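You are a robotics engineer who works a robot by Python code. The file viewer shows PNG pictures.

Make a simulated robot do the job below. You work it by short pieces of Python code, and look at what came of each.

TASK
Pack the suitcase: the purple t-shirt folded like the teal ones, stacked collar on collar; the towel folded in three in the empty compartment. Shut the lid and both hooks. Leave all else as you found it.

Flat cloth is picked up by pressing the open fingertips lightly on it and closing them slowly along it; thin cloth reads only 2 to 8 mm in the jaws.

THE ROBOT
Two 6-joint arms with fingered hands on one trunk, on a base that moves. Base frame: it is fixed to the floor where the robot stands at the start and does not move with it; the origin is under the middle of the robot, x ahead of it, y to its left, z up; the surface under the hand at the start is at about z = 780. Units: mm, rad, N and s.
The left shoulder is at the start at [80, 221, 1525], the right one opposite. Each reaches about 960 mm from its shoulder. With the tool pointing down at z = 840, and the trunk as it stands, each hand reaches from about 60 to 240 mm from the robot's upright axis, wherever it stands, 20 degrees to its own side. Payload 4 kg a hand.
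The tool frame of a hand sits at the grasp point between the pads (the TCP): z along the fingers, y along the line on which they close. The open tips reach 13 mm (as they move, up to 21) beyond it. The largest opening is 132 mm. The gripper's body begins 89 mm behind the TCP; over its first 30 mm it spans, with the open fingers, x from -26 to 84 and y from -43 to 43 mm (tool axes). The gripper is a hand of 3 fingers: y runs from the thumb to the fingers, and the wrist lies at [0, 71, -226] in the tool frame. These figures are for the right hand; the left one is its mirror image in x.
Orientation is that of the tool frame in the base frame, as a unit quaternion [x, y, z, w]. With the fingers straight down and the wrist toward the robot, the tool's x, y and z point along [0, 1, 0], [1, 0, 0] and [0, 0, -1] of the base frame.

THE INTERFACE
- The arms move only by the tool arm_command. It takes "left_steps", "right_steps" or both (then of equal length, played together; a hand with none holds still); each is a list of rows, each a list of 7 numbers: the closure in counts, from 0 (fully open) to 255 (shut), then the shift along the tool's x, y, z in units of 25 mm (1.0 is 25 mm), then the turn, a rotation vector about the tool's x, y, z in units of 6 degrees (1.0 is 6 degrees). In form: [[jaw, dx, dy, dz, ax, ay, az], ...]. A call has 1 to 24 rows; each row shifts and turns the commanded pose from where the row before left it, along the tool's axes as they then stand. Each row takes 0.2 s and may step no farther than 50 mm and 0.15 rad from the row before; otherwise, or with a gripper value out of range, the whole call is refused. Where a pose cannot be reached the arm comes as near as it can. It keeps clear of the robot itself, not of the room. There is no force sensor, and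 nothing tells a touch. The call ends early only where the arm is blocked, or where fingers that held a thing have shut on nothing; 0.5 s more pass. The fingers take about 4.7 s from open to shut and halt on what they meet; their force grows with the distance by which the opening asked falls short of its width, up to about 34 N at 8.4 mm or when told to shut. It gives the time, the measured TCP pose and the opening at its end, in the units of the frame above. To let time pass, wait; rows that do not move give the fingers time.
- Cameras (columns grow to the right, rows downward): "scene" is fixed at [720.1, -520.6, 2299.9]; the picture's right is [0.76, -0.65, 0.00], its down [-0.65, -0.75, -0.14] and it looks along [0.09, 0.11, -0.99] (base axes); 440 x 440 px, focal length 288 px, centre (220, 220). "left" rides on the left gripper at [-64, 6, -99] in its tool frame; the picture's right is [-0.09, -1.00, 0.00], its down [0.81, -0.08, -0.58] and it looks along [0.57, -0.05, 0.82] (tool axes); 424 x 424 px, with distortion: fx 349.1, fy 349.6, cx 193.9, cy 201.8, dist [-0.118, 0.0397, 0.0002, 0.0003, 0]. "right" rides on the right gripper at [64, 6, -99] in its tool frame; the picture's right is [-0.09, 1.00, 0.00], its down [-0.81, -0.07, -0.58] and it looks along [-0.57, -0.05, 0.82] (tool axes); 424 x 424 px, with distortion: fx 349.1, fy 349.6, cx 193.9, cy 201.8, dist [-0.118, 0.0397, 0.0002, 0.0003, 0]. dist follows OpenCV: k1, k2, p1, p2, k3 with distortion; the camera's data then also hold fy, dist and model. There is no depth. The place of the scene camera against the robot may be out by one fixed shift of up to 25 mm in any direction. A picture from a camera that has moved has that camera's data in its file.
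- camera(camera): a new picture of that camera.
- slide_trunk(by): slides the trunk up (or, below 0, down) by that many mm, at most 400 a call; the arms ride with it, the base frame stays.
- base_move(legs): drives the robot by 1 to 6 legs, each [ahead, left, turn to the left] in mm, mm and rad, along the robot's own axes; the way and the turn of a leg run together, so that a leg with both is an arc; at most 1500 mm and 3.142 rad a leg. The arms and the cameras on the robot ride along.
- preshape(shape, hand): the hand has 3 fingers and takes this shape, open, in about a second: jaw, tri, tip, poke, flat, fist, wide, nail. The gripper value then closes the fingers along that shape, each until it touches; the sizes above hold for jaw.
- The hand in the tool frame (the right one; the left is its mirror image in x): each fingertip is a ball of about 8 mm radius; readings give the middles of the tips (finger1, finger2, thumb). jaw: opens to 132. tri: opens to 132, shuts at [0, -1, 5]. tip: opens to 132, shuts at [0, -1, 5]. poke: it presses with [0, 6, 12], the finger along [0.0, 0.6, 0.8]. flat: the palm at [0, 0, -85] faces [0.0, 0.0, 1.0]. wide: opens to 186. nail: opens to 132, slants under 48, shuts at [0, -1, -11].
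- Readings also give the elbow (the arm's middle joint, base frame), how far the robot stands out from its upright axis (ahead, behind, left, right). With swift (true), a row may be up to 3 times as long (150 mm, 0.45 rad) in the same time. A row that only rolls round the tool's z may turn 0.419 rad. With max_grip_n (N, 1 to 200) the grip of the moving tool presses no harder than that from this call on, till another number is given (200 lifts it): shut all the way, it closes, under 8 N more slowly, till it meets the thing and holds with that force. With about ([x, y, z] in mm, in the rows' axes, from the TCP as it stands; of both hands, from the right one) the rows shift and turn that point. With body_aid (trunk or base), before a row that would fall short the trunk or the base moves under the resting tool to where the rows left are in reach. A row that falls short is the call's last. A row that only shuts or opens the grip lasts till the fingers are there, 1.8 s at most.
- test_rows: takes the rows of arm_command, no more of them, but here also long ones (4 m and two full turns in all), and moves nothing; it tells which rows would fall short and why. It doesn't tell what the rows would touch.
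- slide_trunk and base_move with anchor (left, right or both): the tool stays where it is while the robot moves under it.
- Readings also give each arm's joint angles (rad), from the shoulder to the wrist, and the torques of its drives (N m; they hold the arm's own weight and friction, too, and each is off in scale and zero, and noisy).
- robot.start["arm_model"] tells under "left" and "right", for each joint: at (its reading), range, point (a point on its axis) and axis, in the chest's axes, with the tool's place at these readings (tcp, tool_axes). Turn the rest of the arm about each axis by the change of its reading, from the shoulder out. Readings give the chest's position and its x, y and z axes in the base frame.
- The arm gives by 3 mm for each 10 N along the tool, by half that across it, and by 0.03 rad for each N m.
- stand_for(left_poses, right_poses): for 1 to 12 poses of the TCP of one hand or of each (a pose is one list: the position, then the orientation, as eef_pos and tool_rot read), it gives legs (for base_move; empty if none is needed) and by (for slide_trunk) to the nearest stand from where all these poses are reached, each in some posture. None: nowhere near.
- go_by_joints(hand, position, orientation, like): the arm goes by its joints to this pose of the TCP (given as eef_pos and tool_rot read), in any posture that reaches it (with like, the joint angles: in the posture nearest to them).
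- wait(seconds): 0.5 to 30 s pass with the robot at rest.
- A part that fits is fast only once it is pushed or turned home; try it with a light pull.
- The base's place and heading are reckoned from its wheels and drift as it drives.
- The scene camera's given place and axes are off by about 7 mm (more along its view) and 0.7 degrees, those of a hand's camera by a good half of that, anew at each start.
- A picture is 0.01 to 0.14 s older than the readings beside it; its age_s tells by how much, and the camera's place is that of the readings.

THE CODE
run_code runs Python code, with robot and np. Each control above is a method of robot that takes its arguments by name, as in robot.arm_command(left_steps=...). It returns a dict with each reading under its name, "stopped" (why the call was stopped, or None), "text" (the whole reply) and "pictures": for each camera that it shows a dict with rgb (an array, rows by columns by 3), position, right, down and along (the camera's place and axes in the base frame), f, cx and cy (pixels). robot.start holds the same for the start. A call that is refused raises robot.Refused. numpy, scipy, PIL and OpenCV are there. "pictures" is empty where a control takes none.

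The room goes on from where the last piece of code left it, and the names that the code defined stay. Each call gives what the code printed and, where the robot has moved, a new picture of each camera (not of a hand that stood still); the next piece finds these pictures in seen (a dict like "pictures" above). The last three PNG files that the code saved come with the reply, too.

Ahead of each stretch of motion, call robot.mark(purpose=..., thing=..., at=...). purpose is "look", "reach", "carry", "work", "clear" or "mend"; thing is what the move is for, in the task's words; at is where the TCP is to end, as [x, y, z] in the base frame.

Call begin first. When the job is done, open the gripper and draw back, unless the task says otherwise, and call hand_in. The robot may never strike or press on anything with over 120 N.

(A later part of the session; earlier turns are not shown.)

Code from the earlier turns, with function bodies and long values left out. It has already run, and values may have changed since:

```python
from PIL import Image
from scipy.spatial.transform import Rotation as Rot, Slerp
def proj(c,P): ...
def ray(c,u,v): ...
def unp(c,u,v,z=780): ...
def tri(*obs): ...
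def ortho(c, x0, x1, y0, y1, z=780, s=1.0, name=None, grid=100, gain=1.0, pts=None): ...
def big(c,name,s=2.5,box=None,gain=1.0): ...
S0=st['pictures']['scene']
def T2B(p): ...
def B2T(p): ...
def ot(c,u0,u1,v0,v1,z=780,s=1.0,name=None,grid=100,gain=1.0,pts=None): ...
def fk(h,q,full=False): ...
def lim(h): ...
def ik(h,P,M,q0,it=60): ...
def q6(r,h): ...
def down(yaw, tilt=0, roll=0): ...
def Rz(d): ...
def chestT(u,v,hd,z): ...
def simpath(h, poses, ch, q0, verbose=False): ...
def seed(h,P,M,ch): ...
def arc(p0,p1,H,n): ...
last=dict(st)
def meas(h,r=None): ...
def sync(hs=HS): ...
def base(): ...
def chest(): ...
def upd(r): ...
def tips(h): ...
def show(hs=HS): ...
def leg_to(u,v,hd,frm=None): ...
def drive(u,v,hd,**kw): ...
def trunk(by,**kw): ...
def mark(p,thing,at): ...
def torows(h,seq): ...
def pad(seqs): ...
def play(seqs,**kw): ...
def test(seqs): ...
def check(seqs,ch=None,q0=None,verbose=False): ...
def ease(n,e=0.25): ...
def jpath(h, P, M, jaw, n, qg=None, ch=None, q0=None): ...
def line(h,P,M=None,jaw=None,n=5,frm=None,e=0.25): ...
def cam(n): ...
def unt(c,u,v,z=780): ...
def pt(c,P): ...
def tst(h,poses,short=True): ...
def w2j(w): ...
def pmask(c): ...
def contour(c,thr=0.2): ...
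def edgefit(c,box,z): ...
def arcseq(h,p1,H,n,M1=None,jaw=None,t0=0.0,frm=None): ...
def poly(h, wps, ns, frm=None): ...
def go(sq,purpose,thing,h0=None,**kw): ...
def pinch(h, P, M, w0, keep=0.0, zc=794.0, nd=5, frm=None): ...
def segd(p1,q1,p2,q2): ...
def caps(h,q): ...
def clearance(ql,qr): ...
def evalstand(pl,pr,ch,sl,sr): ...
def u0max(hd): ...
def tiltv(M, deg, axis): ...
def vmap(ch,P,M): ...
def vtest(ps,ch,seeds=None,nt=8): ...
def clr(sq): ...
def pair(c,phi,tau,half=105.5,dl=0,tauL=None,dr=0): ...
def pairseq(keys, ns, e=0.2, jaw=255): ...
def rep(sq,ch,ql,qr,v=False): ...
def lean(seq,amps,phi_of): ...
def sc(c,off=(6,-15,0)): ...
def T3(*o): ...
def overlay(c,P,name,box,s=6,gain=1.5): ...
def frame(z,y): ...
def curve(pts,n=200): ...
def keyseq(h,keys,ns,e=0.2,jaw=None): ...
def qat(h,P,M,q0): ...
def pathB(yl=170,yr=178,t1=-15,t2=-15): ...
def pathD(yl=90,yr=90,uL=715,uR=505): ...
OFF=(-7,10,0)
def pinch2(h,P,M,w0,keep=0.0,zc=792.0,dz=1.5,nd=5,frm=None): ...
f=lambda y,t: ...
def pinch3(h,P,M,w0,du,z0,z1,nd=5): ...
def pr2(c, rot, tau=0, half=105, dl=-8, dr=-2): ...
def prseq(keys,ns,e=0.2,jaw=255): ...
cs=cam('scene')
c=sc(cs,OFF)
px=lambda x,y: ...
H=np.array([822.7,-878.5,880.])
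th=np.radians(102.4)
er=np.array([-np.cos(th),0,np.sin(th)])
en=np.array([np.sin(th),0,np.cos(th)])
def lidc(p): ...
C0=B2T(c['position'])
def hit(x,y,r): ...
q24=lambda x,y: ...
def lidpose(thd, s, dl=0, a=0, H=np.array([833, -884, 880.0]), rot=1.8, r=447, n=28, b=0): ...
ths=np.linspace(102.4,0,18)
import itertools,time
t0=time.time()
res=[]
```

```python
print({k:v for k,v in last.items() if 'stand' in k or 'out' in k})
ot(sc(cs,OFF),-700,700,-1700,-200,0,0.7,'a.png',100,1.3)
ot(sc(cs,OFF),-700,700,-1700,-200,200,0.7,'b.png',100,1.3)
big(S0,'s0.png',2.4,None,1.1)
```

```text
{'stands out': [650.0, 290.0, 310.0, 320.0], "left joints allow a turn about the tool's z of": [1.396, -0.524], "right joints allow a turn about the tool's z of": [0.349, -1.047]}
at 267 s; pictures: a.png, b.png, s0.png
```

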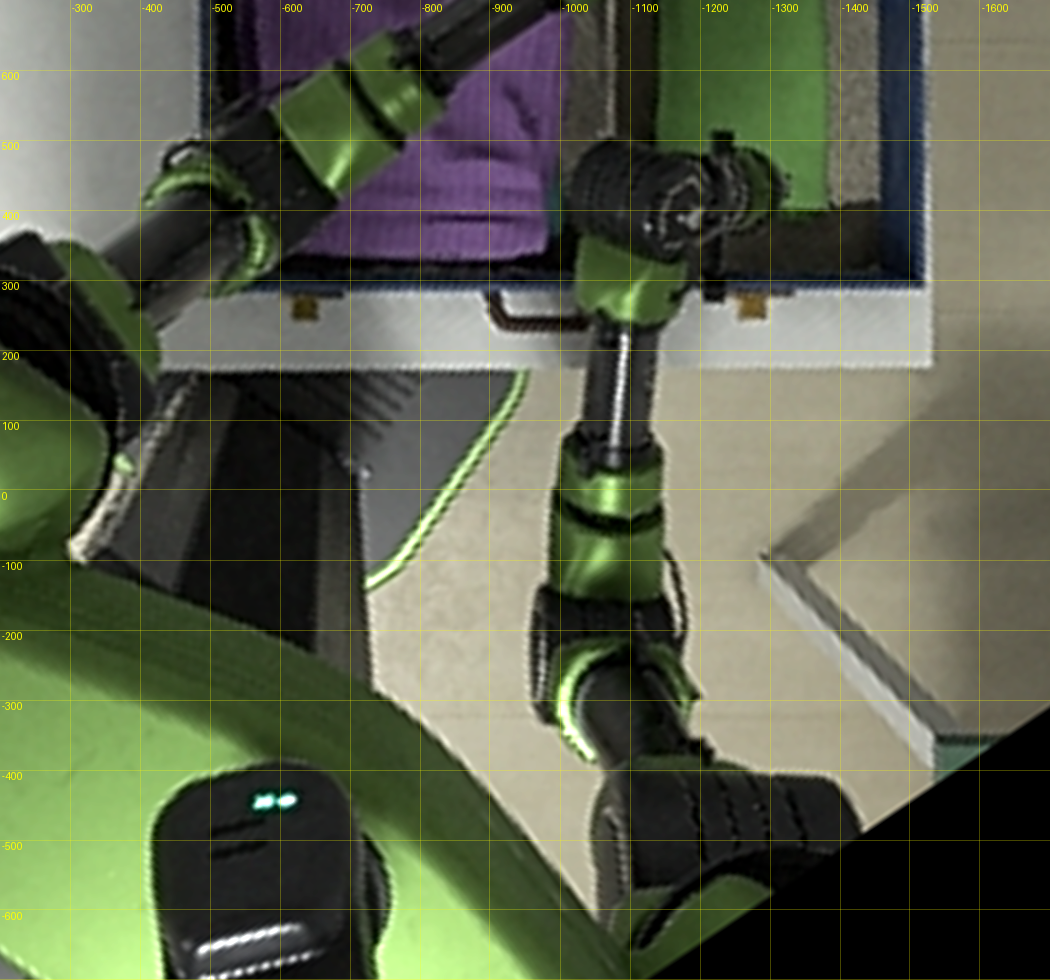

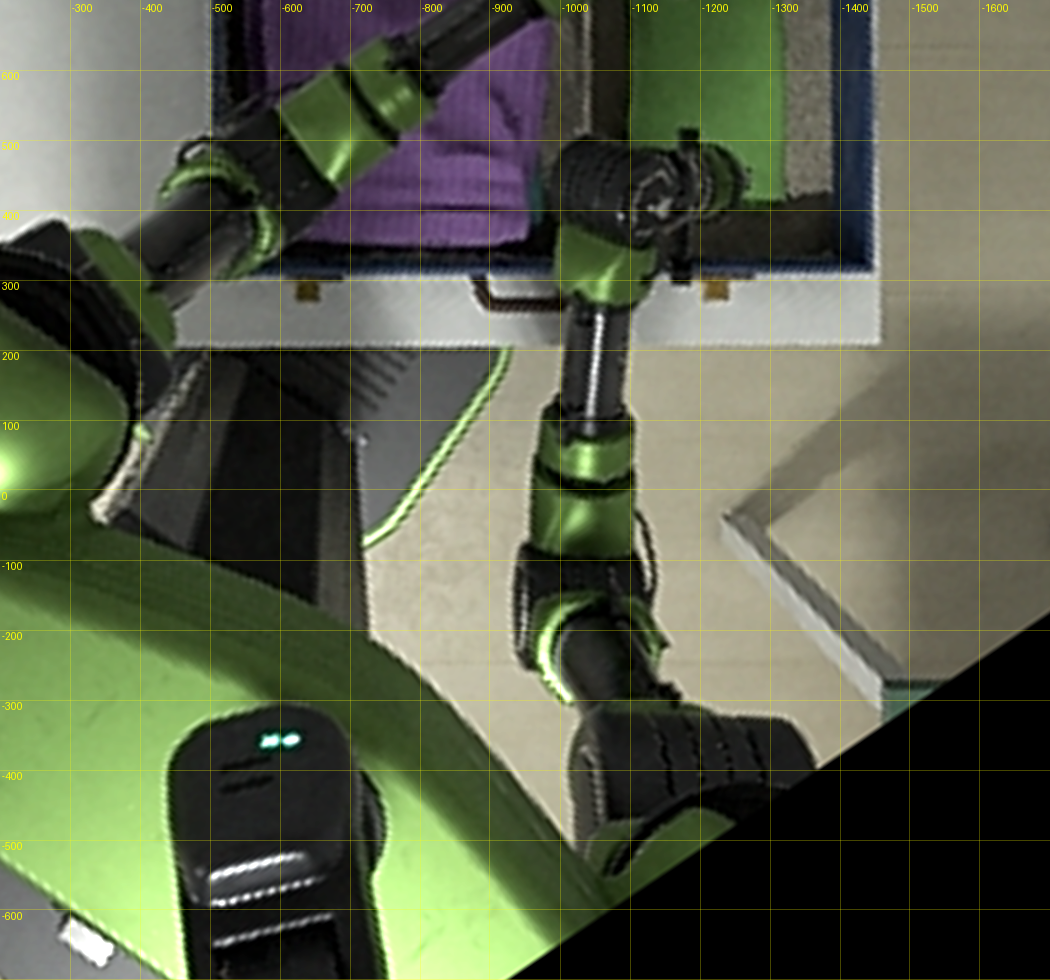

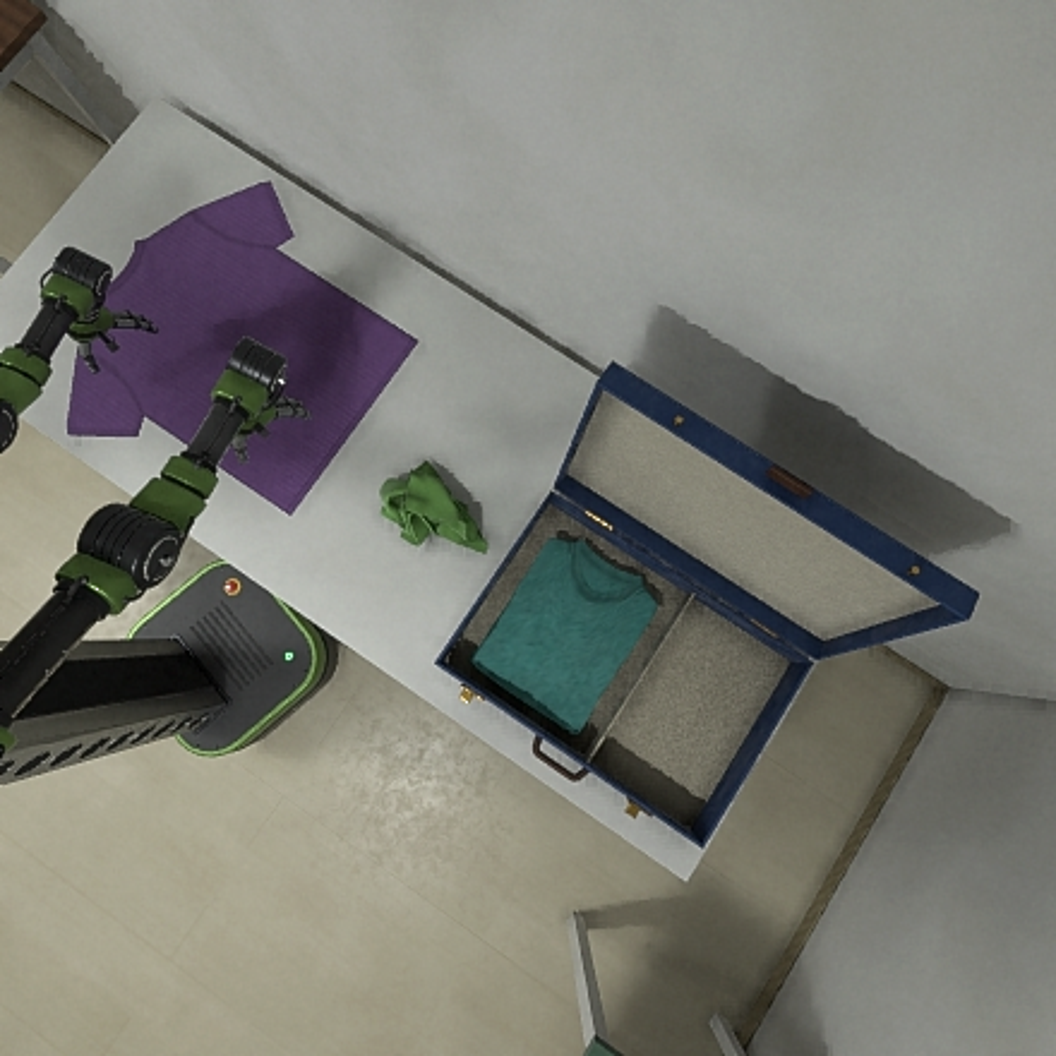

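```python
def twist(M,deg): return M@Rot.from_euler('z',deg,degrees=True).as_matrix()
def LP(t,**kw):
    P,M=lidpose(t,-1,15-30*(102.4-t)/102.4,0,**kw);return P,twist(M,7)
print(np.degrees(np.arctan2(LP(102.4)[1][1,1],LP(102.4)[1][0,1])),LP(102.4))
NEW=(165,-860,0)
def tocur(P,M,new=NEW):
    # the pose now which, after driving to 'new', lands at P,M
    cp,cR=chest();b=base();R=Rz(b[2]-new[2]);return R@(np.array(P,float)-np.array([new[0],new[1],0]))+np.array([b[0]-5*np.cos(np.radians(b[2]))*0,b[1],0]),R@M
PL,MLp=tocur((335,-455,990),down(195));PR,MRp=tocur((700,-890,1350),LP(102.4)[1])
print(PL,PR)
sl=jpath('left',PL,MLp,w2j(36),24,qg=[1.0,-0.2,2.0,0,-1.3,2.4])
sr=jpath('right',PR,MRp,w2j(40),24,qg=[-0.4,0.6,1.9,-0.2,-1.6,-2.7])
sq={'left':sl,'right':sr};check(sq);print(clr(sq))
print([np.round(x[0]) for x in sl[::3]]);print([np.round(x[0]) for x in sr[::3]])
test(sq)
ch=chestT(NEW[0],NEW[1],0,1500)
o=simpath('right',[LP(t) for t in np.linspace(102.4,60,8)],ch,[-0.2,1,0.8,0,-1,-2.7],True)
o=simpath('right',[LP(60)],chestT(20,-860,0,1500),o[-1][4],True)
o=simpath('right',[LP(t) for t in np.linspace(60,0,11)],chestT(-130,-860,0,1500),o[-1][4],True)
```

```text
174.7928582378988 (array([ 956.27, -880.13, 1310.56]), array([[-0.09, -0.99,  0.05],
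       [-1.  ,  0.09,  0.  ],
       [-0.01, -0.05, -1.  ]]))
[ 586.95 -415.25  990.  ] [ 650.03 -979.58 1350.  ]
left n 24 err 0.1 margin 0.17 elbow z 1124 maxdq 0.08 step 42 mm 0.061 rad qend [ 1.44 -0.57  2.4   0.63 -1.53  2.04]
right n 24 err 38.5 margin 0.00 elbow z 1123 maxdq 0.05 step 20 mm 0.048 rad qend [-0.49  0.77  2.06 -0.45 -2.01 -2.94]
arm clearance 54
[54, 68, 89, 114, 136, 161, 186, 213, 240, 267, 265, 260, 256, 251, 246, 240, 234, 226, 218, 209, 200, 191, 185, 182]
[array([ 708., -973.,  970.]), array([ 761., -879.,  960.]), array([ 791., -764.,  951.]), array([ 790., -657.,  948.]), array([ 762., -565.,  950.]), array([ 716., -493.,  957.]), array([ 660., -445.,  968.]), array([ 605., -419.,  984.])]
[array([ 506., -990.,  976.]), array([ 538., -984., 1011.]), array([ 572., -977., 1057.]), array([ 600., -973., 1107.]), array([ 622., -972., 1160.]), array([ 637., -972., 1216.]), array([ 647., -974., 1274.]), array([ 650., -978., 1331.])]
right hand would fall short: row 18, 19, 20, 21, 22, 24 (row 18: joint 5 at its end (1 is at the shoulder); short by 21.0 mm and 0.035 rad; no clear posture reaches the last pose from here; it does with the base -100.0 mm ahead and 0.0 to the left; it does with the tool turned by [-0.105, -0.244, 0.0] rad about the base axes; with body_aid the robot looks for a place from which the rows are in reach)
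left fingertips at the last pose, as now bent (base frame): [[649.0, -234.0, 984.0], [648.0, -258.0, 984.0], [702.0, -249.0, 985.0]]
right fingertips at the last pose, as now bent (base frame): [[854.0, -776.0, 1344.0], [863.0, -755.0, 1344.0], [907.0, -787.0, 1347.0]]
r [ 956. -880. 1311.] e0.1 m0.21 el [ 581. -971. 1384.] q [-0.32  1.15  0.97 -0.27 -1.43 -2.79] dq0.43
r [ 910. -882. 1321.] e0.1 m0.18 el [ 556. -969. 1328.] q [-0.35  0.99  1.34 -0.3  -1.56 -2.82] dq0.36
r [ 863. -883. 1327.] e0.1 m0.16 el [ 529. -967. 1287.] q [-0.38  0.87  1.62 -0.35 -1.64 -2.84] dq0.28
r [ 816. -885. 1328.] e0.0 m0.15 el [ 499. -966. 1252.] q [-0.43  0.75  1.85 -0.4  -1.69 -2.86] dq0.24
r [ 769. -886. 1323.] e0.0 m0.14 el [ 464. -966. 1220.] q [-0.48  0.63  2.06 -0.46 -1.7  -2.87] dq0.21
r [ 722. -887. 1314.] e0.0 m0.14 el [ 424. -971. 1191.] q [-0.55  0.5   2.24 -0.54 -1.69 -2.86] dq0.18
r [ 677. -889. 1300.] e0.1 m0.17 el [ 376. -983. 1163.] q [-0.64  0.36  2.39 -0.63 -1.64 -2.84] dq0.15
r [ 634. -890. 1281.] e0.1 m0.06 el [  321. -1009.  1140.] q [-0.74  0.19  2.51 -0.75 -1.56 -2.76] dq0.17
r [ 634. -890. 1281.] e0.0 m0.23 el [ 257. -995. 1171.] q [-0.5   0.41  2.13 -0.54 -1.36 -2.77] dq0.37
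r [ 634. -890. 1281.] e0.0 m0.27 el [ 192. -988. 1232.] q [-0.37  0.68  1.63 -0.45 -1.11 -2.73] dq0.51
r [ 593. -892. 1258.] e0.1 m0.31 el [ 146. -998. 1193.] q [-0.4   0.51  1.8  -0.51 -1.06 -2.69] dq0.17
r [ 555. -893. 1231.] e0.1 m0.39 el [   96. -1012.  1162.] q [-0.44  0.35  1.92 -0.59 -0.98 -2.61] dq0.16
r [ 520. -894. 1200.] e0.1 m0.52 el [   44. -1031.  1140.] q [-0.48  0.2   1.99 -0.72 -0.87 -2.48] dq0.16
r [ 488. -895. 1165.] e0.0 m0.55 el [   -4. -1054.  1128.] q [-0.53  0.05  2.02 -0.92 -0.75 -2.27] dq0.21
r [ 460. -896. 1128.] e0.0 m0.58 el [  -44. -1076.  1123.] q [-0.58 -0.07  1.99 -1.21 -0.67 -1.96] dq0.31
r [ 436. -896. 1087.] e0.0 m0.66 el [  -71. -1095.  1124.] q [-0.62 -0.16  1.9  -1.56 -0.66 -1.58] dq0.38
r [ 417. -897. 1045.] e0.0 m0.79 el [  -85. -1107.  1125.] q [-0.67 -0.21  1.77 -1.88 -0.74 -1.23] dq0.36
r [ 402. -898. 1000.] e0.0 m0.74 el [  -85. -1109.  1125.] q [-0.7  -0.21  1.59 -2.12 -0.88 -0.95] dq0.28
r [ 392. -898.  955.] e0.0 m0.58 el [  -72. -1099.  1124.] q [-0.73 -0.17  1.36 -2.28 -1.06 -0.73] dq0.24
r [ 386. -898.  908.] e0.0 m0.47 el [  -42. -1072.  1124.] q [-0.74 -0.06  1.03 -2.4  -1.28 -0.53] dq0.33
at 267 s; pictures: scene
```

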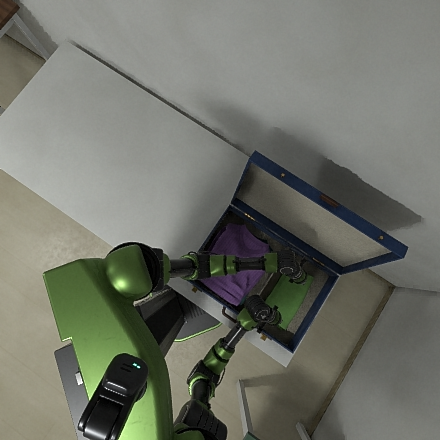

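```python
PL,MLp=tocur((350,-430,980),down(195));PR,MRp=tocur((745,-890,1345),LP(72)[1])
print(PL,PR)
sl=keyseq('left',[((690,-700,985),down(112)),(PL,MLp)],[11,13])
sr=jpath('right',PR,MRp,w2j(40),24,qg=[-0.4,0.6,1.9,-0.4,-1.6,-2.7])
sq={'left':sl,'right':sr};check(sq);print(clr(sq))
print([np.round(x[0]) for x in sl[::3]]);print([np.round(x[0]) for x in sr[::3]])
test(sq)
```

```text
[ 613.28 -402.73  980.  ] [  687.5  -1004.49  1345.  ]
left n 24 err 0.1 margin 0.22 elbow z 1124 maxdq 0.13 step 31 mm 0.079 rad qend [ 1.38 -0.49  2.33  0.62 -1.5   2.09]
right n 24 err 0.2 margin 0.11 elbow z 1123 maxdq 0.05 step 20 mm 0.049 rad qend [-0.52  0.61  2.18 -0.52 -1.72 -2.9 ]
arm clearance 49
[49, 51, 54, 53, 58, 70, 86, 106, 128, 152, 178, 205, 232, 260, 258, 247, 236, 223, 209, 196, 188, 183, 181, 179]
[array([ 699., -976.,  973.]), array([ 698., -916.,  977.]), array([ 696., -824.,  982.]), array([ 692., -734.,  985.]), array([ 685., -647.,  985.]), array([ 668., -563.,  985.]), array([ 643., -482.,  983.]), array([ 621., -421.,  981.])]
[array([ 506., -991.,  976.]), array([ 541., -987., 1011.]), array([ 578., -985., 1057.]), array([ 610., -985., 1106.]), array([ 636., -987., 1158.]), array([ 658., -991., 1213.]), array([ 674., -996., 1270.]), array([  685., -1002.,  1326.])]
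left hand would fall short: row 16, 17, 18, 19, 20, 21, 22, 23, 24 (row 16: the arm would meet the robot's body; short by 28.0 mm and 0.087 rad; another posture of the arm reaches the last pose; with body_aid the robot looks for a place from which the rows are in reach)
left fingertips at the last pose, as now bent (base frame): [[672.0, -215.0, 975.0], [670.0, -239.0, 975.0], [724.0, -230.0, 976.0]]
right fingertips at the last pose, as now bent (base frame): [[900.0, -792.0, 1329.0], [910.0, -770.0, 1330.0], [949.0, -801.0, 1352.0]]
at 267 s; pictures: scene
```

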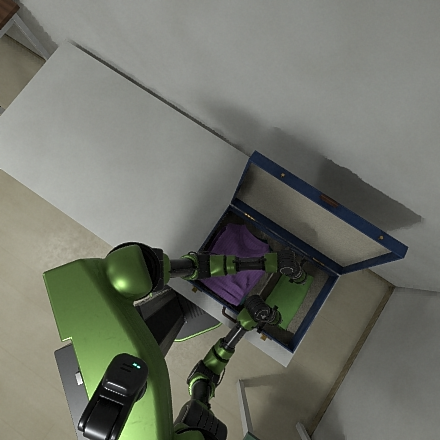

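```python
PL,MLp=tocur((470,-370,980),down(190))
print(PL)
sl=keyseq('left',[((725,-690,985),down(115)),(PL,MLp)],[12,12])
sq={'left':sl,'right':sr};check(sq);clr(sq)
r=go(sq,'reach','lid',h0='right')
if r is not None and not r.get('stopped'):
    c=sc(cam('scene'),OFF); ot(c,350,900,-1250,-500,830,1.4,'o1.png',50,1.4); Spack=cam('scene')
    big(cam('right'),'r.png',2,None,1.4)
```

```text
[ 746.43 -419.21  980.  ]
left n 24 err 0.1 margin 0.40 elbow z 1124 maxdq 0.08 step 30 mm 0.072 rad qend [ 1.03 -0.18  2.1   0.51 -1.43  2.34]
right n 24 err 0.2 margin 0.11 elbow z 1123 maxdq 0.05 step 20 mm 0.049 rad qend [-0.52  0.61  2.18 -0.52 -1.72 -2.9 ]
arm clearance 49
t 273.4 base [ 221.14 -658.37  -33.62] chest z 1500.5
left P [ 747.53 -417.81  979.4 ] cmd-P [-1.11 -1.4   0.6 ] z [-0.  0. -1.] yaw 156.4 w 35.6 jaw 186
   tips [[-12.0, 26.2, 6.0], [12.6, 26.7, 5.3], [0.3, -26.2, 3.5]] q [ 1.04 -0.19  2.11  0.51 -1.44  2.34] tq [ 0.27  5.75  9.05  0.24  0.52 -0.05]
right P [  688.91 -1002.88  1344.8 ] cmd-P [-1.41 -1.62  0.2 ] z [ 0.35 -0.22 -0.91] yaw 140.4 w 38.9 jaw 178
   tips [[12.5, 27.9, 5.5], [-11.2, 28.0, 4.2], [-0.1, -28.1, 4.0]] q [-0.53  0.61  2.19 -0.52 -1.73 -2.9 ] tq [-0.47 15.42  3.77 -0.15  0.99 -0.03]
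at 273 s; pictures: scene, right, left, o1.png, r.png
```

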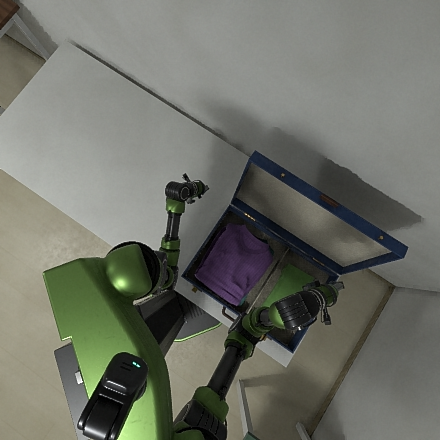

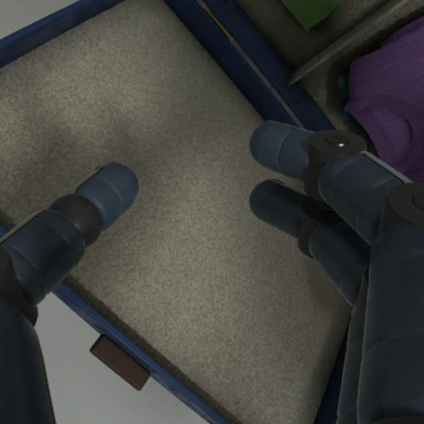

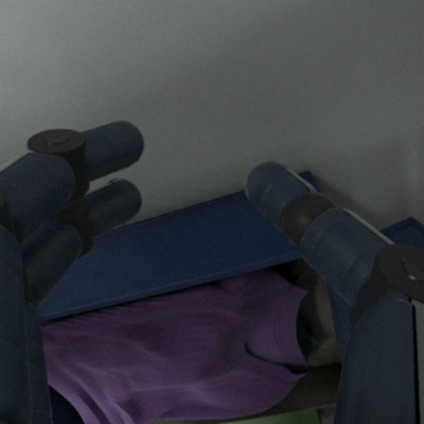

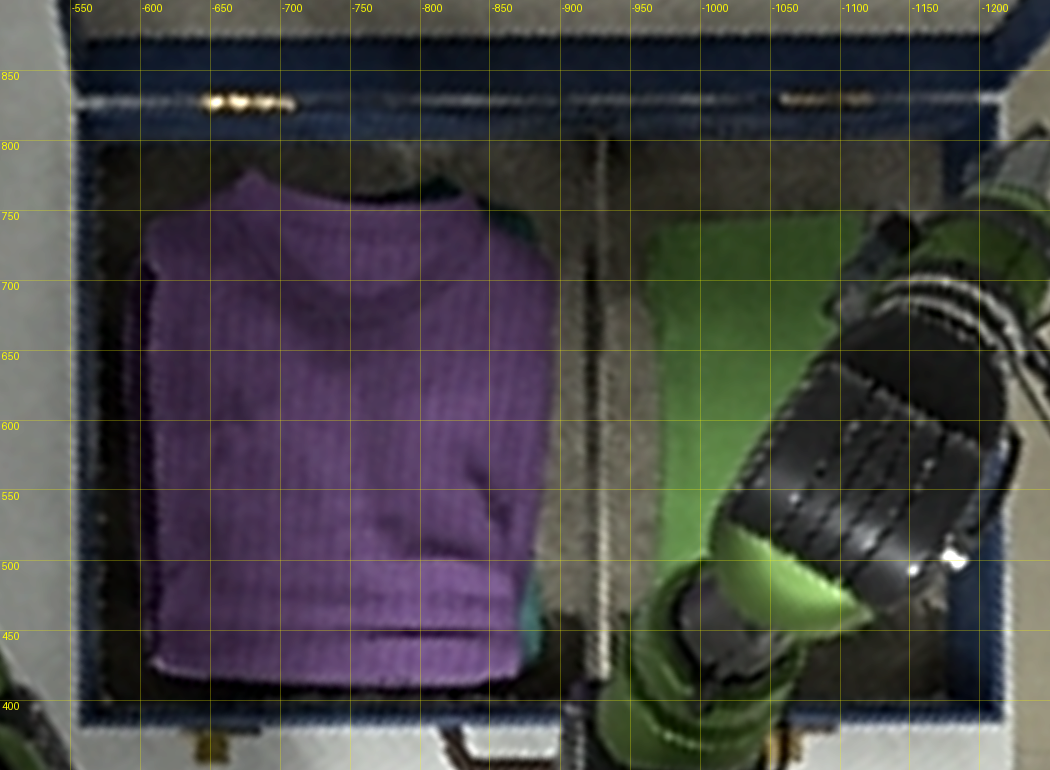

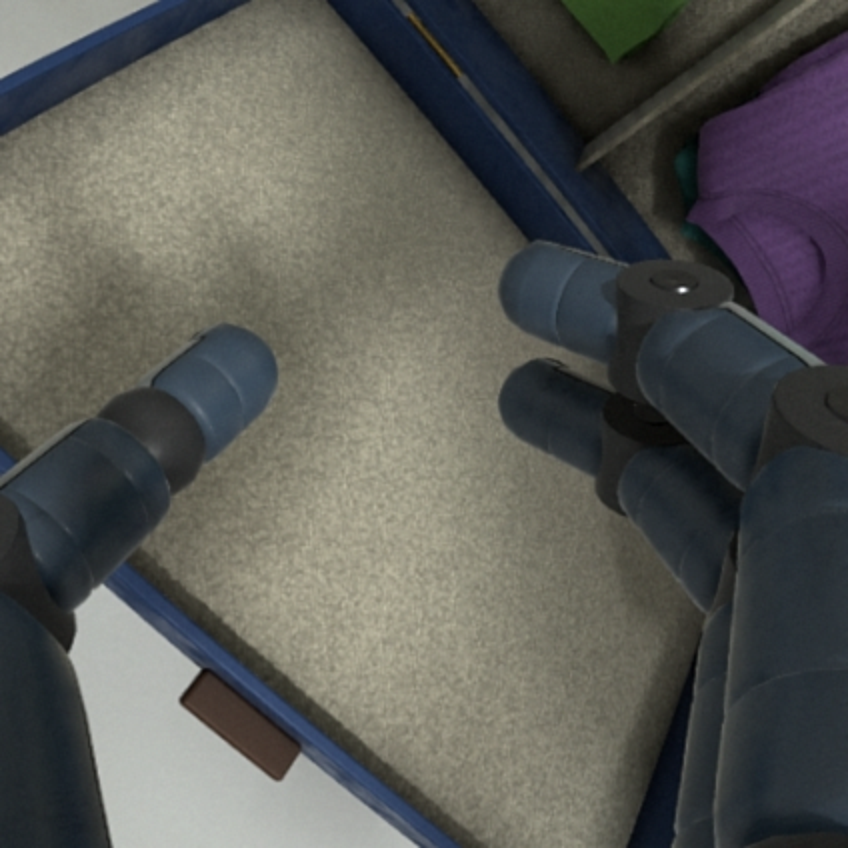

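```python
ot(sc(S0,OFF),380,830,-950,-550,815,1.6,'t0.png',50,1.4);ot(sc(Spack,OFF),380,830,-950,-550,830,1.6,'t1.png',50,1.6)
A=Image.open('t0.png');B=Image.open('t1.png');I=Image.new('RGB',(A.width*2,A.height));I.paste(A,(0,0));I.paste(B,(A.width,0));I.save('cmp.png')
Rv1=cam('right')
```

```text
at 273 s; pictures: t0.png, t1.png, cmp.png
```

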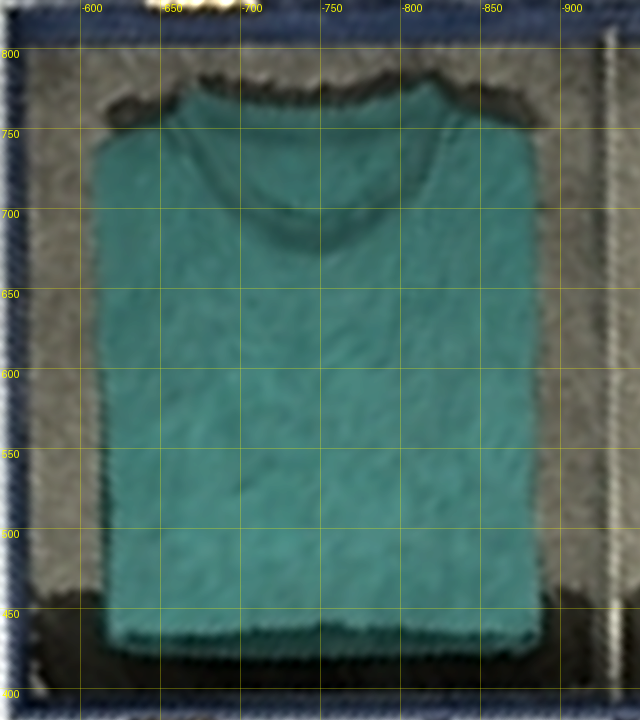

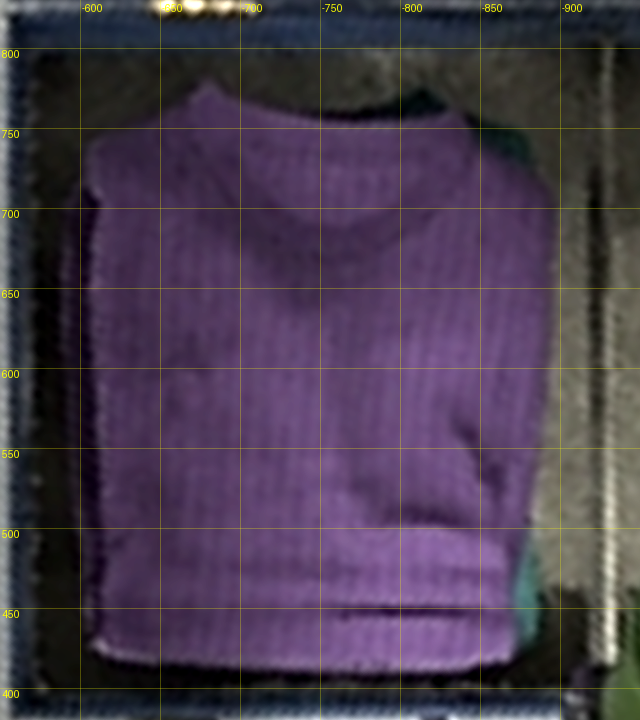

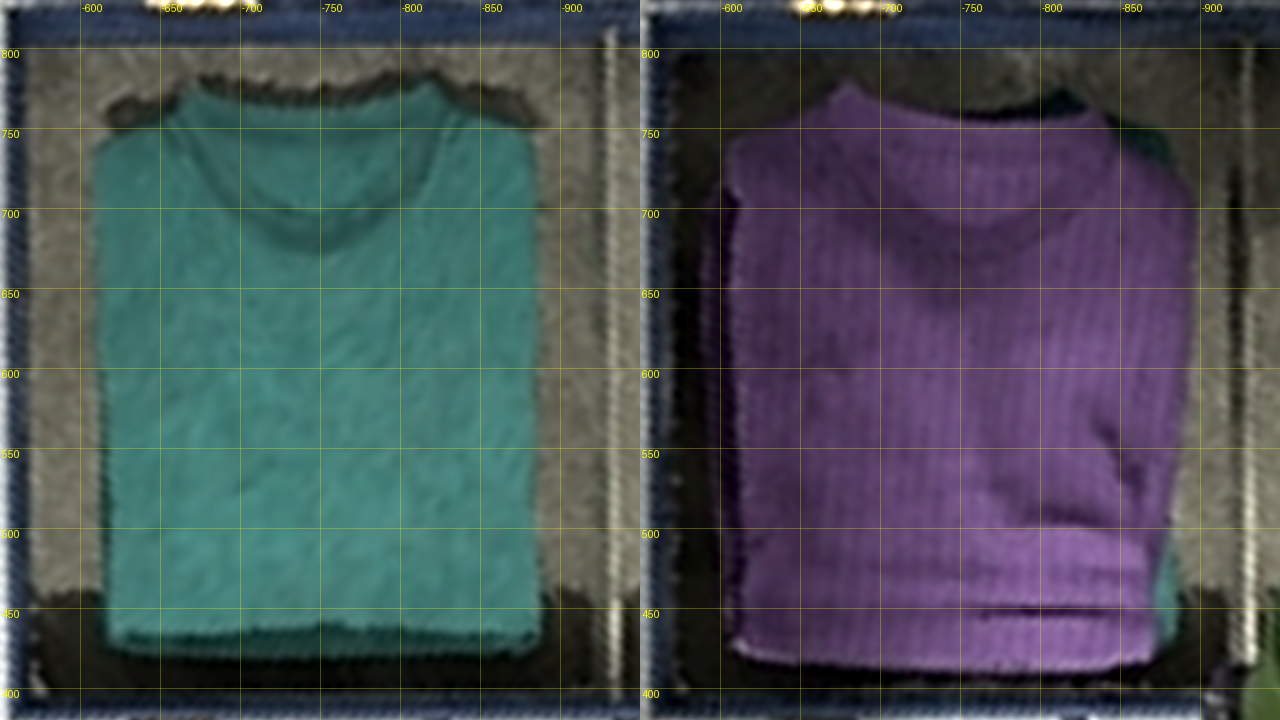

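```python
mark('reach','lid',(745,-890,1345))
r=drive(168,-862,1.8); print(r.get('stopped')); show()
Rv2=cam('right');Lv2=cam('left');Sv2=cam('scene')
big(Rv2,'r.png',2.4,None,1.4);big(Lv2,'l.png',2.4,None,1.4)
```

```text
None
t 276.1 base [ 166.4  -862.66    1.79] chest z 1500.5
left P [ 454.04 -359.46  979.8 ] cmd-P [0. 0. 0.] z [-0. -0. -1.] yaw -167.8 w 35.6 jaw 186
   tips [[-12.0, 26.2, 6.0], [12.6, 26.7, 5.3], [0.3, -26.2, 3.5]] q [ 1.04 -0.19  2.11  0.51 -1.44  2.34] tq [ 0.94  6.99  8.37  0.34  0.36 -0.13]
right P [ 748.49 -868.62 1344.6 ] cmd-P [0. 0. 0.] z [ 0.41  0.02 -0.91] yaw 176.2 w 38.9 jaw 178
   tips [[12.5, 27.9, 5.5], [-11.2, 28.0, 4.2], [-0.1, -28.1, 4.0]] q [-0.52  0.61  2.19 -0.52 -1.73 -2.9 ] tq [-1.56 15.32  4.28 -0.21  1.12 -0.11]
at 276 s; pictures: scene, right, left, r.png, l.png
```

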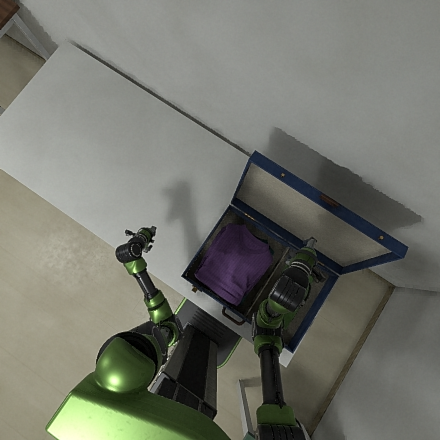

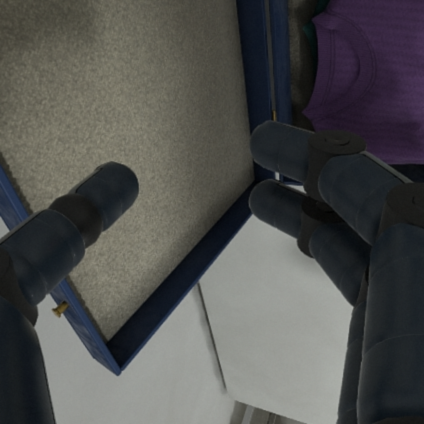

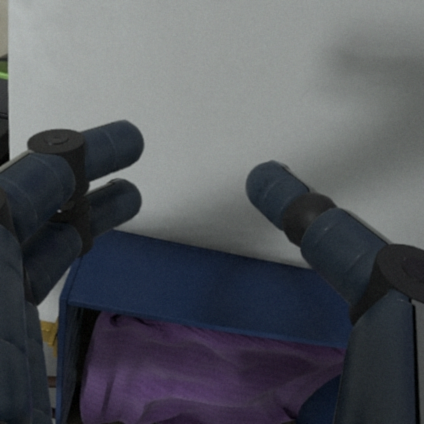

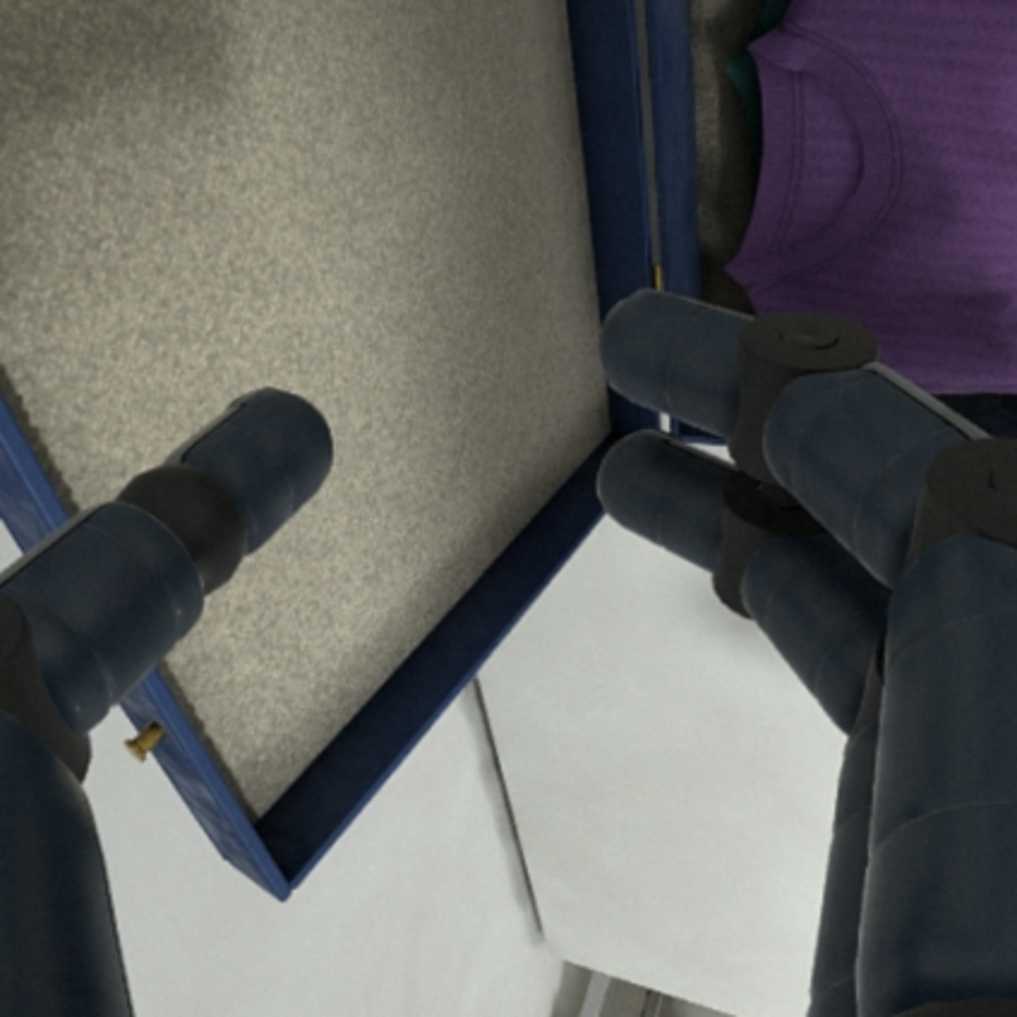

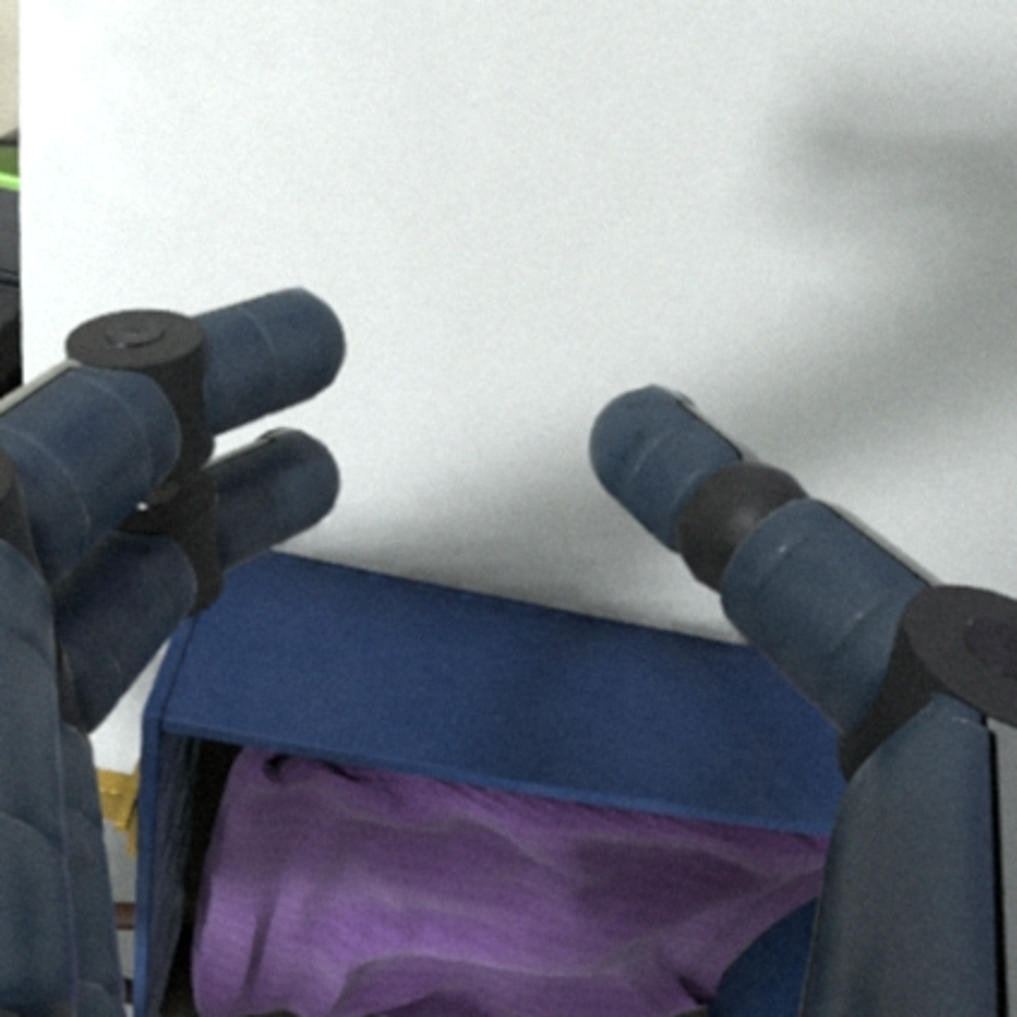

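```python
def rayT(c,x,y):
    C=B2T(c['position']);z=C[2]-200;p=unt(c,x,y,z);d=p-C;return C,d/np.linalg.norm(d)
def onv(c,x,y,v): C,d=rayT(c,x,y);return C+d*(v-C[1])/d[1]
k=lambda x,y,s=2.4:((x+.5)/s-.5,(y+.5)/s-.5)
print('left wall foot',unt(Lv2,*k(275,552),780),unt(Lv2,*k(745,645),780))
print('table edge',unt(Lv2,*k(19,30),780),unt(Lv2,*k(22,380),780))
vL=unt(Lv2,*k(275,552),780)[1]
print('rim',onv(Lv2,*k(143,718),vL),onv(Lv2,*k(825,826),unt(Lv2,*k(745,645),780)[1]))
print('hinge',unt(Rv2,*k(640,0),880),unt(Rv2,*k(657,270),880),unt(Rv2,*k(665,425),880),'left wall top',unt(Rv2,*k(700,443),880))
for v in [-555,-560,-565]: print(v,'lid corner',onv(Rv2,*k(285,898),v),onv(Rv2,*k(222,855),v),onv(Rv2,*k(480,675),v))
big(Rv1,'r1.png',8,(70,310,170,410),1.5)
```

```text
left wall foot [ 423.72 -561.01  780.  ] [ 663.48 -550.34  780.  ]
table edge [ 300.98 -367.79  780.  ] [ 305.99 -502.84  780.  ]
rim [ 394.16 -561.01  885.24] [ 671.95 -550.34  883.38]
hinge [ 839.81 -866.38  880.  ] [ 835.88 -691.8   880.  ] [ 832.8  -561.21  880.  ] left wall top [ 805.06 -547.67  880.  ]
-555 lid corner [ 916.59 -555.   1308.67] [ 961.95 -555.   1301.06] [ 879.48 -555.   1149.76]
-560 lid corner [ 913.75 -560.   1310.25] [ 958.52 -560.   1302.74] [ 877.13 -560.   1153.42]
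-565 lid corner [ 910.91 -565.   1311.83] [ 955.08 -565.   1304.42] [ 874.77 -565.   1157.09]
at 276 s; pictures: r1.png
```

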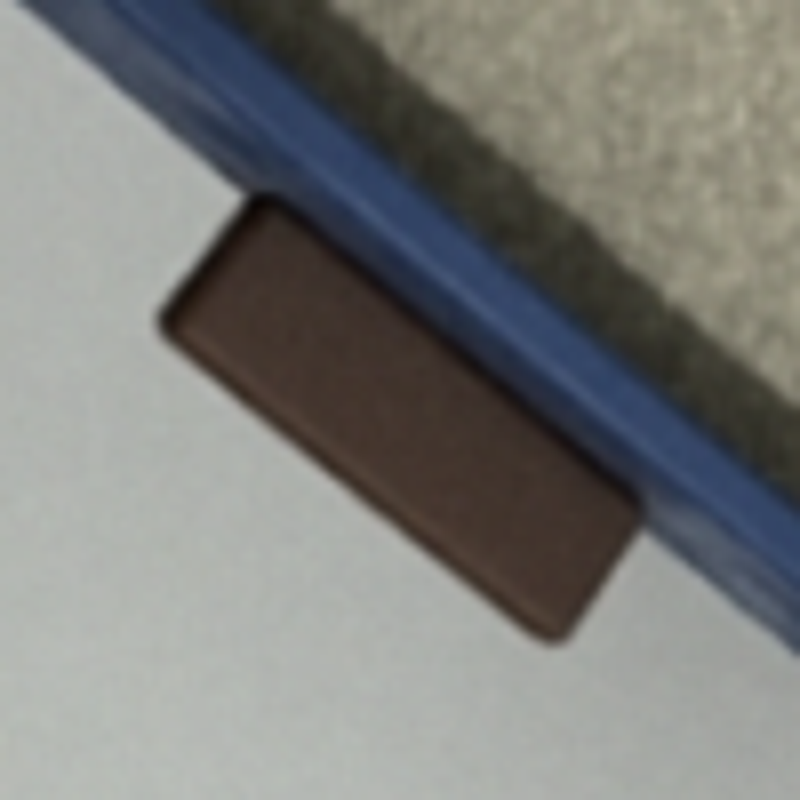

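```python
HH=np.array([841,-865,884.])
Pg,Mg=LP(102.2,H=HH,r=447,n=31);print(Pg)
sq={'right':keyseq('right',[((880,-864,1378),LP(92)[1]),(Pg-48*Mg[:,2],Mg)],[7,6],jaw=w2j(44))}
check(sq)
r=go(sq,'reach','lid')
Rv3=cam('right');big(Rv3,'r.png',2.4,None,1.4)
```

```text
[ 965.7  -861.08 1314.35]
right n 13 err 0.0 margin 0.11 elbow z 1222 maxdq 0.12 step 25 mm 0.042 rad qend [-0.31  1.25  0.92 -0.29 -1.48 -2.78]
t 279.2 base [ 166.4  -862.66    1.79] chest z 1500.5
right P [ 963.48 -859.87 1362.8 ] cmd-P [-0.07 -1.29 -0.5 ] z [ 0.05  0.01 -1.  ] yaw 174.9 w 43.2 jaw 171
   tips [[12.4, 29.9, 4.8], [-11.8, 29.0, 4.9], [-0.1, -31.1, 3.7]] q [-0.31  1.24  0.97 -0.28 -1.51 -2.79] tq [-0.48 24.24  6.64 -0.19  0.78  0.01]
at 279 s; pictures: scene, right, r.png
```

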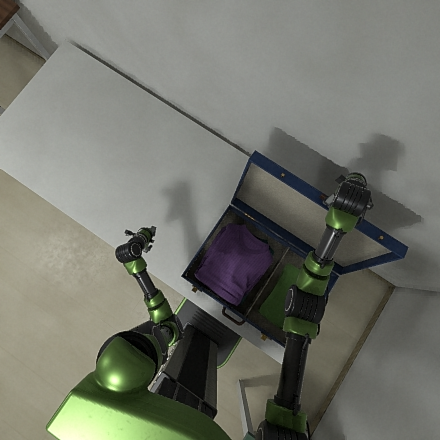

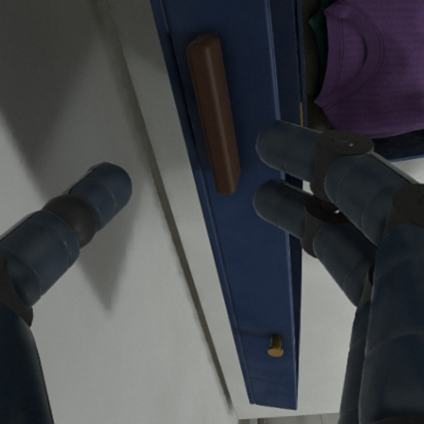

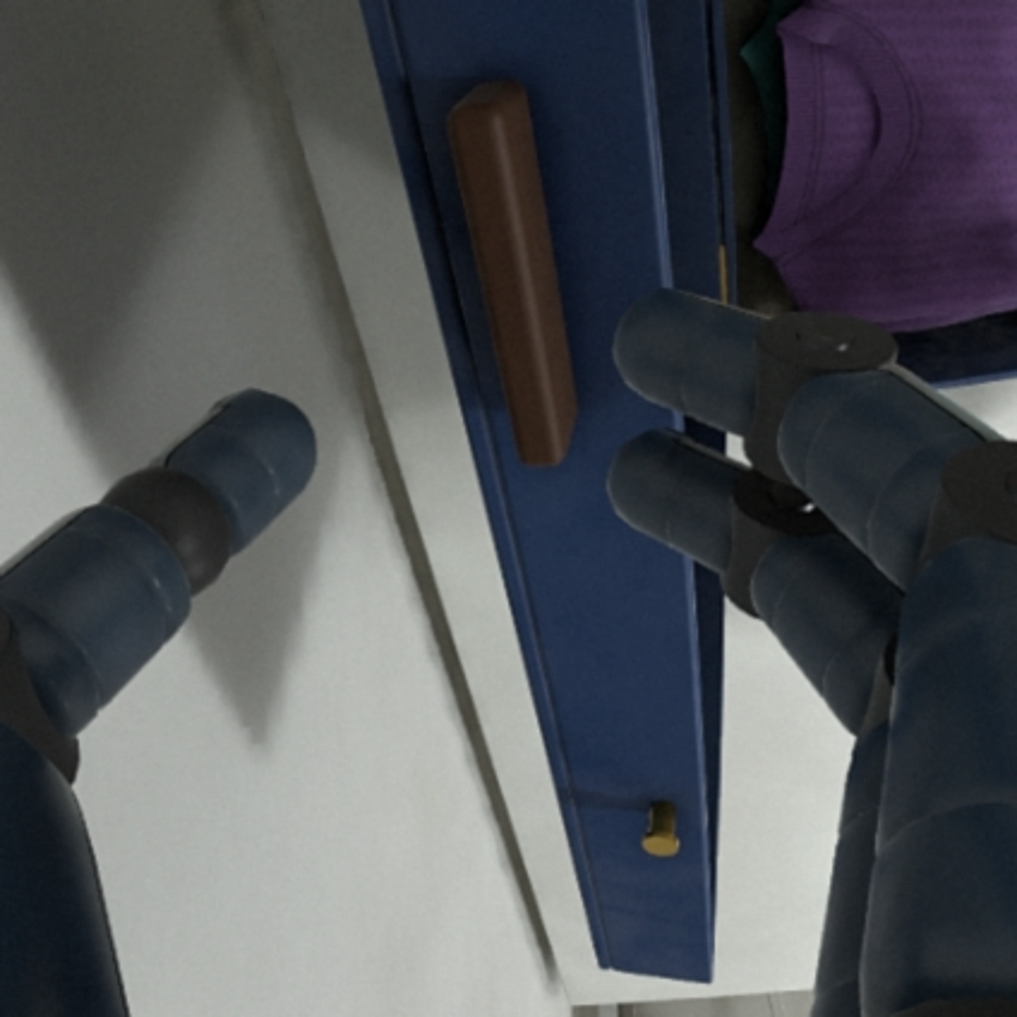

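```python
stud,e=T3((Rv2,*k(135,750)),(Rv3,*k(660,845)));print('stud head',stud,e)
rimc,e=T3((Rv2,*k(285,898)),(Rv3,*k(712,981)));print('rim corner',rimc,e)
outc,e=T3((Rv2,*k(222,855)),(Rv3,*k(599,966)));print('outer corner',outc,e)
def lidax(t,rot):
    R=Rz(rot);t=np.radians(t);return R@np.array([-np.cos(t),0,np.sin(t)]),R@np.array([np.sin(t),0,np.cos(t)]),R@np.array([0,1.,0])
er,en,ev=lidax(102.2,1.8)
lc=lambda p:np.round([(p-HH)@er,(p-HH)@en,(p-HH)@ev],1)
print(lc(stud),lc(rimc),lc(outc))
def onr(c,x,y,r): C,d=rayT(c,x,y);return C+d*(r-(C-HH)@er)/(d@er)
r0=(rimc-HH)@er
for nm,xy in [('rim0',(645,0)),('rim1',(672,280)),('rim2',(700,680)),('out0',(361,0)),('out1',(480,480)),('base near R',(526,86)),('base near L',(577,412))]: print(nm,lc(onr(Rv3,*k(*xy),r0)))
for dr in [18,22,26,30]:
    print(dr,[lc(onr(Rv3,*k(*xy),r0+dr)) for xy in [(450,112),(497,108),(522,463),(558,463)]])
```

```text
stud head [ 938.2 -681.6 1319.1] [0.2, 0.2]
rim corner [ 919.3 -550.2 1307. ] [0.1, 0.1]
outer corner [ 965.9 -549.6 1298.5] [0.7, 0.7]
[447.    8.6 180.3] [432.1  -3.2 312.2] [433.6  44.1 311.3]
rim0 [432.1  -5.5 -46.4]
rim1 [432.1  -5.4   3.1]
rim2 [432.1  -4.9 118.6]
out0 [432.1  42.9 -55.3]
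out1 [432.1  43.4  49.8]
base near R [432.1  16.5 -36. ]
base near L [432.1  17.2  32. ]
18 [array([450.1,  25.3, -37.3]), array([450.1,  17.5, -36.7]), array([450.1,  26. ,  32.5]), array([450.1,  18.5,  32.7])]
22 [array([454.1,  24. , -38.1]), array([454.1,  16.4, -37.5]), array([454.1,  24.7,  29.6]), array([454.1,  17.4,  29.8])]
26 [array([458.1,  22.6, -38.8]), array([458.1,  15.3, -38.3]), array([458.1,  23.3,  26.8]), array([458.1,  16.2,  27. ])]
30 [array([462.1,  21.3, -39.6]), array([462.1,  14.2, -39.1]), array([462.1,  22. ,  24. ]), array([462.1,  15.1,  24.2])]
at 279 s; pictures: none, as the robot has not moved
```

```python
tab=HH+442*er+21.5*en-2.5*ev
HH=np.array([837.5,-867.5,884.])
d=tab-HH;er,en,ev=lidax(102.0,1.8);print(lc(tab))
def LP(t,r=447,n=26,H=None,tw=6,d0=7,d1=-8):
    P,M=lidpose(t,-1,d1+(d0-d1)*t/102,0,H=HH if H is None else H,r=r,n=n);return P,twist(M,tw)
ch=chest()
o=simpath('right',[LP(t) for t in np.linspace(102,62,8)],ch,q6(last,'right'),True)
o=simpath('right',[LP(62)],chestT(20,-867,1.8,1500),o[-1][4],True)
o=simpath('right',[LP(t) for t in np.linspace(62,0,11)],chestT(-130,-872,1.8,1500),o[-1][4],True)
print(vtest({'right':[LP(t) for t in np.linspace(62,0,11)]},chestT(-130,-872,1.8,1500)))
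```

```text
[442.7  26.5  -0.1]
r [ 956. -864. 1316.] e0.2 m0.21 el [ 601. -962. 1423.] q [-0.3   1.26  0.79 -0.23 -1.48 -2.79] dq0.19
r [ 912. -865. 1325.] e0.1 m0.18 el [ 577. -959. 1355.] q [-0.33  1.07  1.22 -0.27 -1.64 -2.82] dq0.43
r [ 868. -867. 1331.] e0.1 m0.16 el [ 552. -956. 1309.] q [-0.36  0.94  1.52 -0.32 -1.72 -2.84] dq0.30
r [ 823. -868. 1332.] e0.0 m0.14 el [ 523. -954. 1272.] q [-0.41  0.82  1.77 -0.38 -1.77 -2.86] dq0.25
r [ 779. -869. 1328.] e0.0 m0.13 el [ 491. -953. 1238.] q [-0.46  0.7   1.98 -0.44 -1.79 -2.87] dq0.22
r [ 735. -871. 1320.] e0.0 m0.12 el [ 453. -955. 1208.] q [-0.53  0.58  2.17 -0.52 -1.77 -2.88] dq0.19
r [ 692. -872. 1307.] e0.1 m0.14 el [ 409. -964. 1178.] q [-0.61  0.44  2.33 -0.61 -1.73 -2.86] dq0.16
r [ 651. -873. 1291.] e0.1 m0.11 el [ 357. -984. 1152.] q [-0.71  0.29  2.46 -0.72 -1.65 -2.81] dq0.16
r [ 651. -873. 1291.] e0.0 m0.22 el [ 288. -981. 1190.] q [-0.49  0.5   2.05 -0.53 -1.43 -2.78] dq0.41
r [ 651. -873. 1291.] e0.0 m0.27 el [ 218. -981. 1258.] q [-0.37  0.77  1.51 -0.45 -1.16 -2.73] dq0.54
r [ 608. -875. 1268.] e0.1 m0.31 el [ 171. -990. 1211.] q [-0.41  0.59  1.72 -0.51 -1.11 -2.7 ] dq0.21
r [ 568. -876. 1241.] e0.1 m0.38 el [  119. -1006.  1173.] q [-0.45  0.42  1.87 -0.61 -1.02 -2.62] dq0.17
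r [ 531. -877. 1210.] e0.1 m0.52 el [   65. -1027.  1146.] q [-0.5   0.25  1.96 -0.75 -0.9  -2.49] dq0.17
r [ 497. -878. 1175.] e0.0 m0.58 el [   14. -1052.  1131.] q [-0.55  0.09  1.99 -0.97 -0.78 -2.26] dq0.23
r [ 468. -879. 1137.] e0.0 m0.61 el [  -27. -1077.  1124.] q [-0.61 -0.04  1.95 -1.29 -0.7  -1.92] dq0.34
r [ 443. -880. 1095.] e0.0 m0.70 el [  -54. -1098.  1123.] q [-0.66 -0.13  1.86 -1.66 -0.71 -1.52] dq0.40
r [ 422. -881. 1051.] e0.0 m0.85 el [  -66. -1109.  1124.] q [-0.7  -0.17  1.71 -1.98 -0.82 -1.17] dq0.35
r [ 407. -881. 1005.] e0.0 m0.66 el [  -63. -1108.  1124.] q [-0.74 -0.16  1.5  -2.2  -1.   -0.9 ] dq0.27
r [ 396. -881.  958.] e0.0 m0.51 el [  -44. -1090.  1123.] q [-0.76 -0.09  1.21 -2.35 -1.22 -0.68] dq0.29
r [ 391. -882.  910.] e0.0 m0.42 el [   -2. -1046.  1129.] q [-0.77  0.07  0.76 -2.45 -1.51 -0.47] dq0.45
every row is in reach
at 279 s; pictures: scene
```

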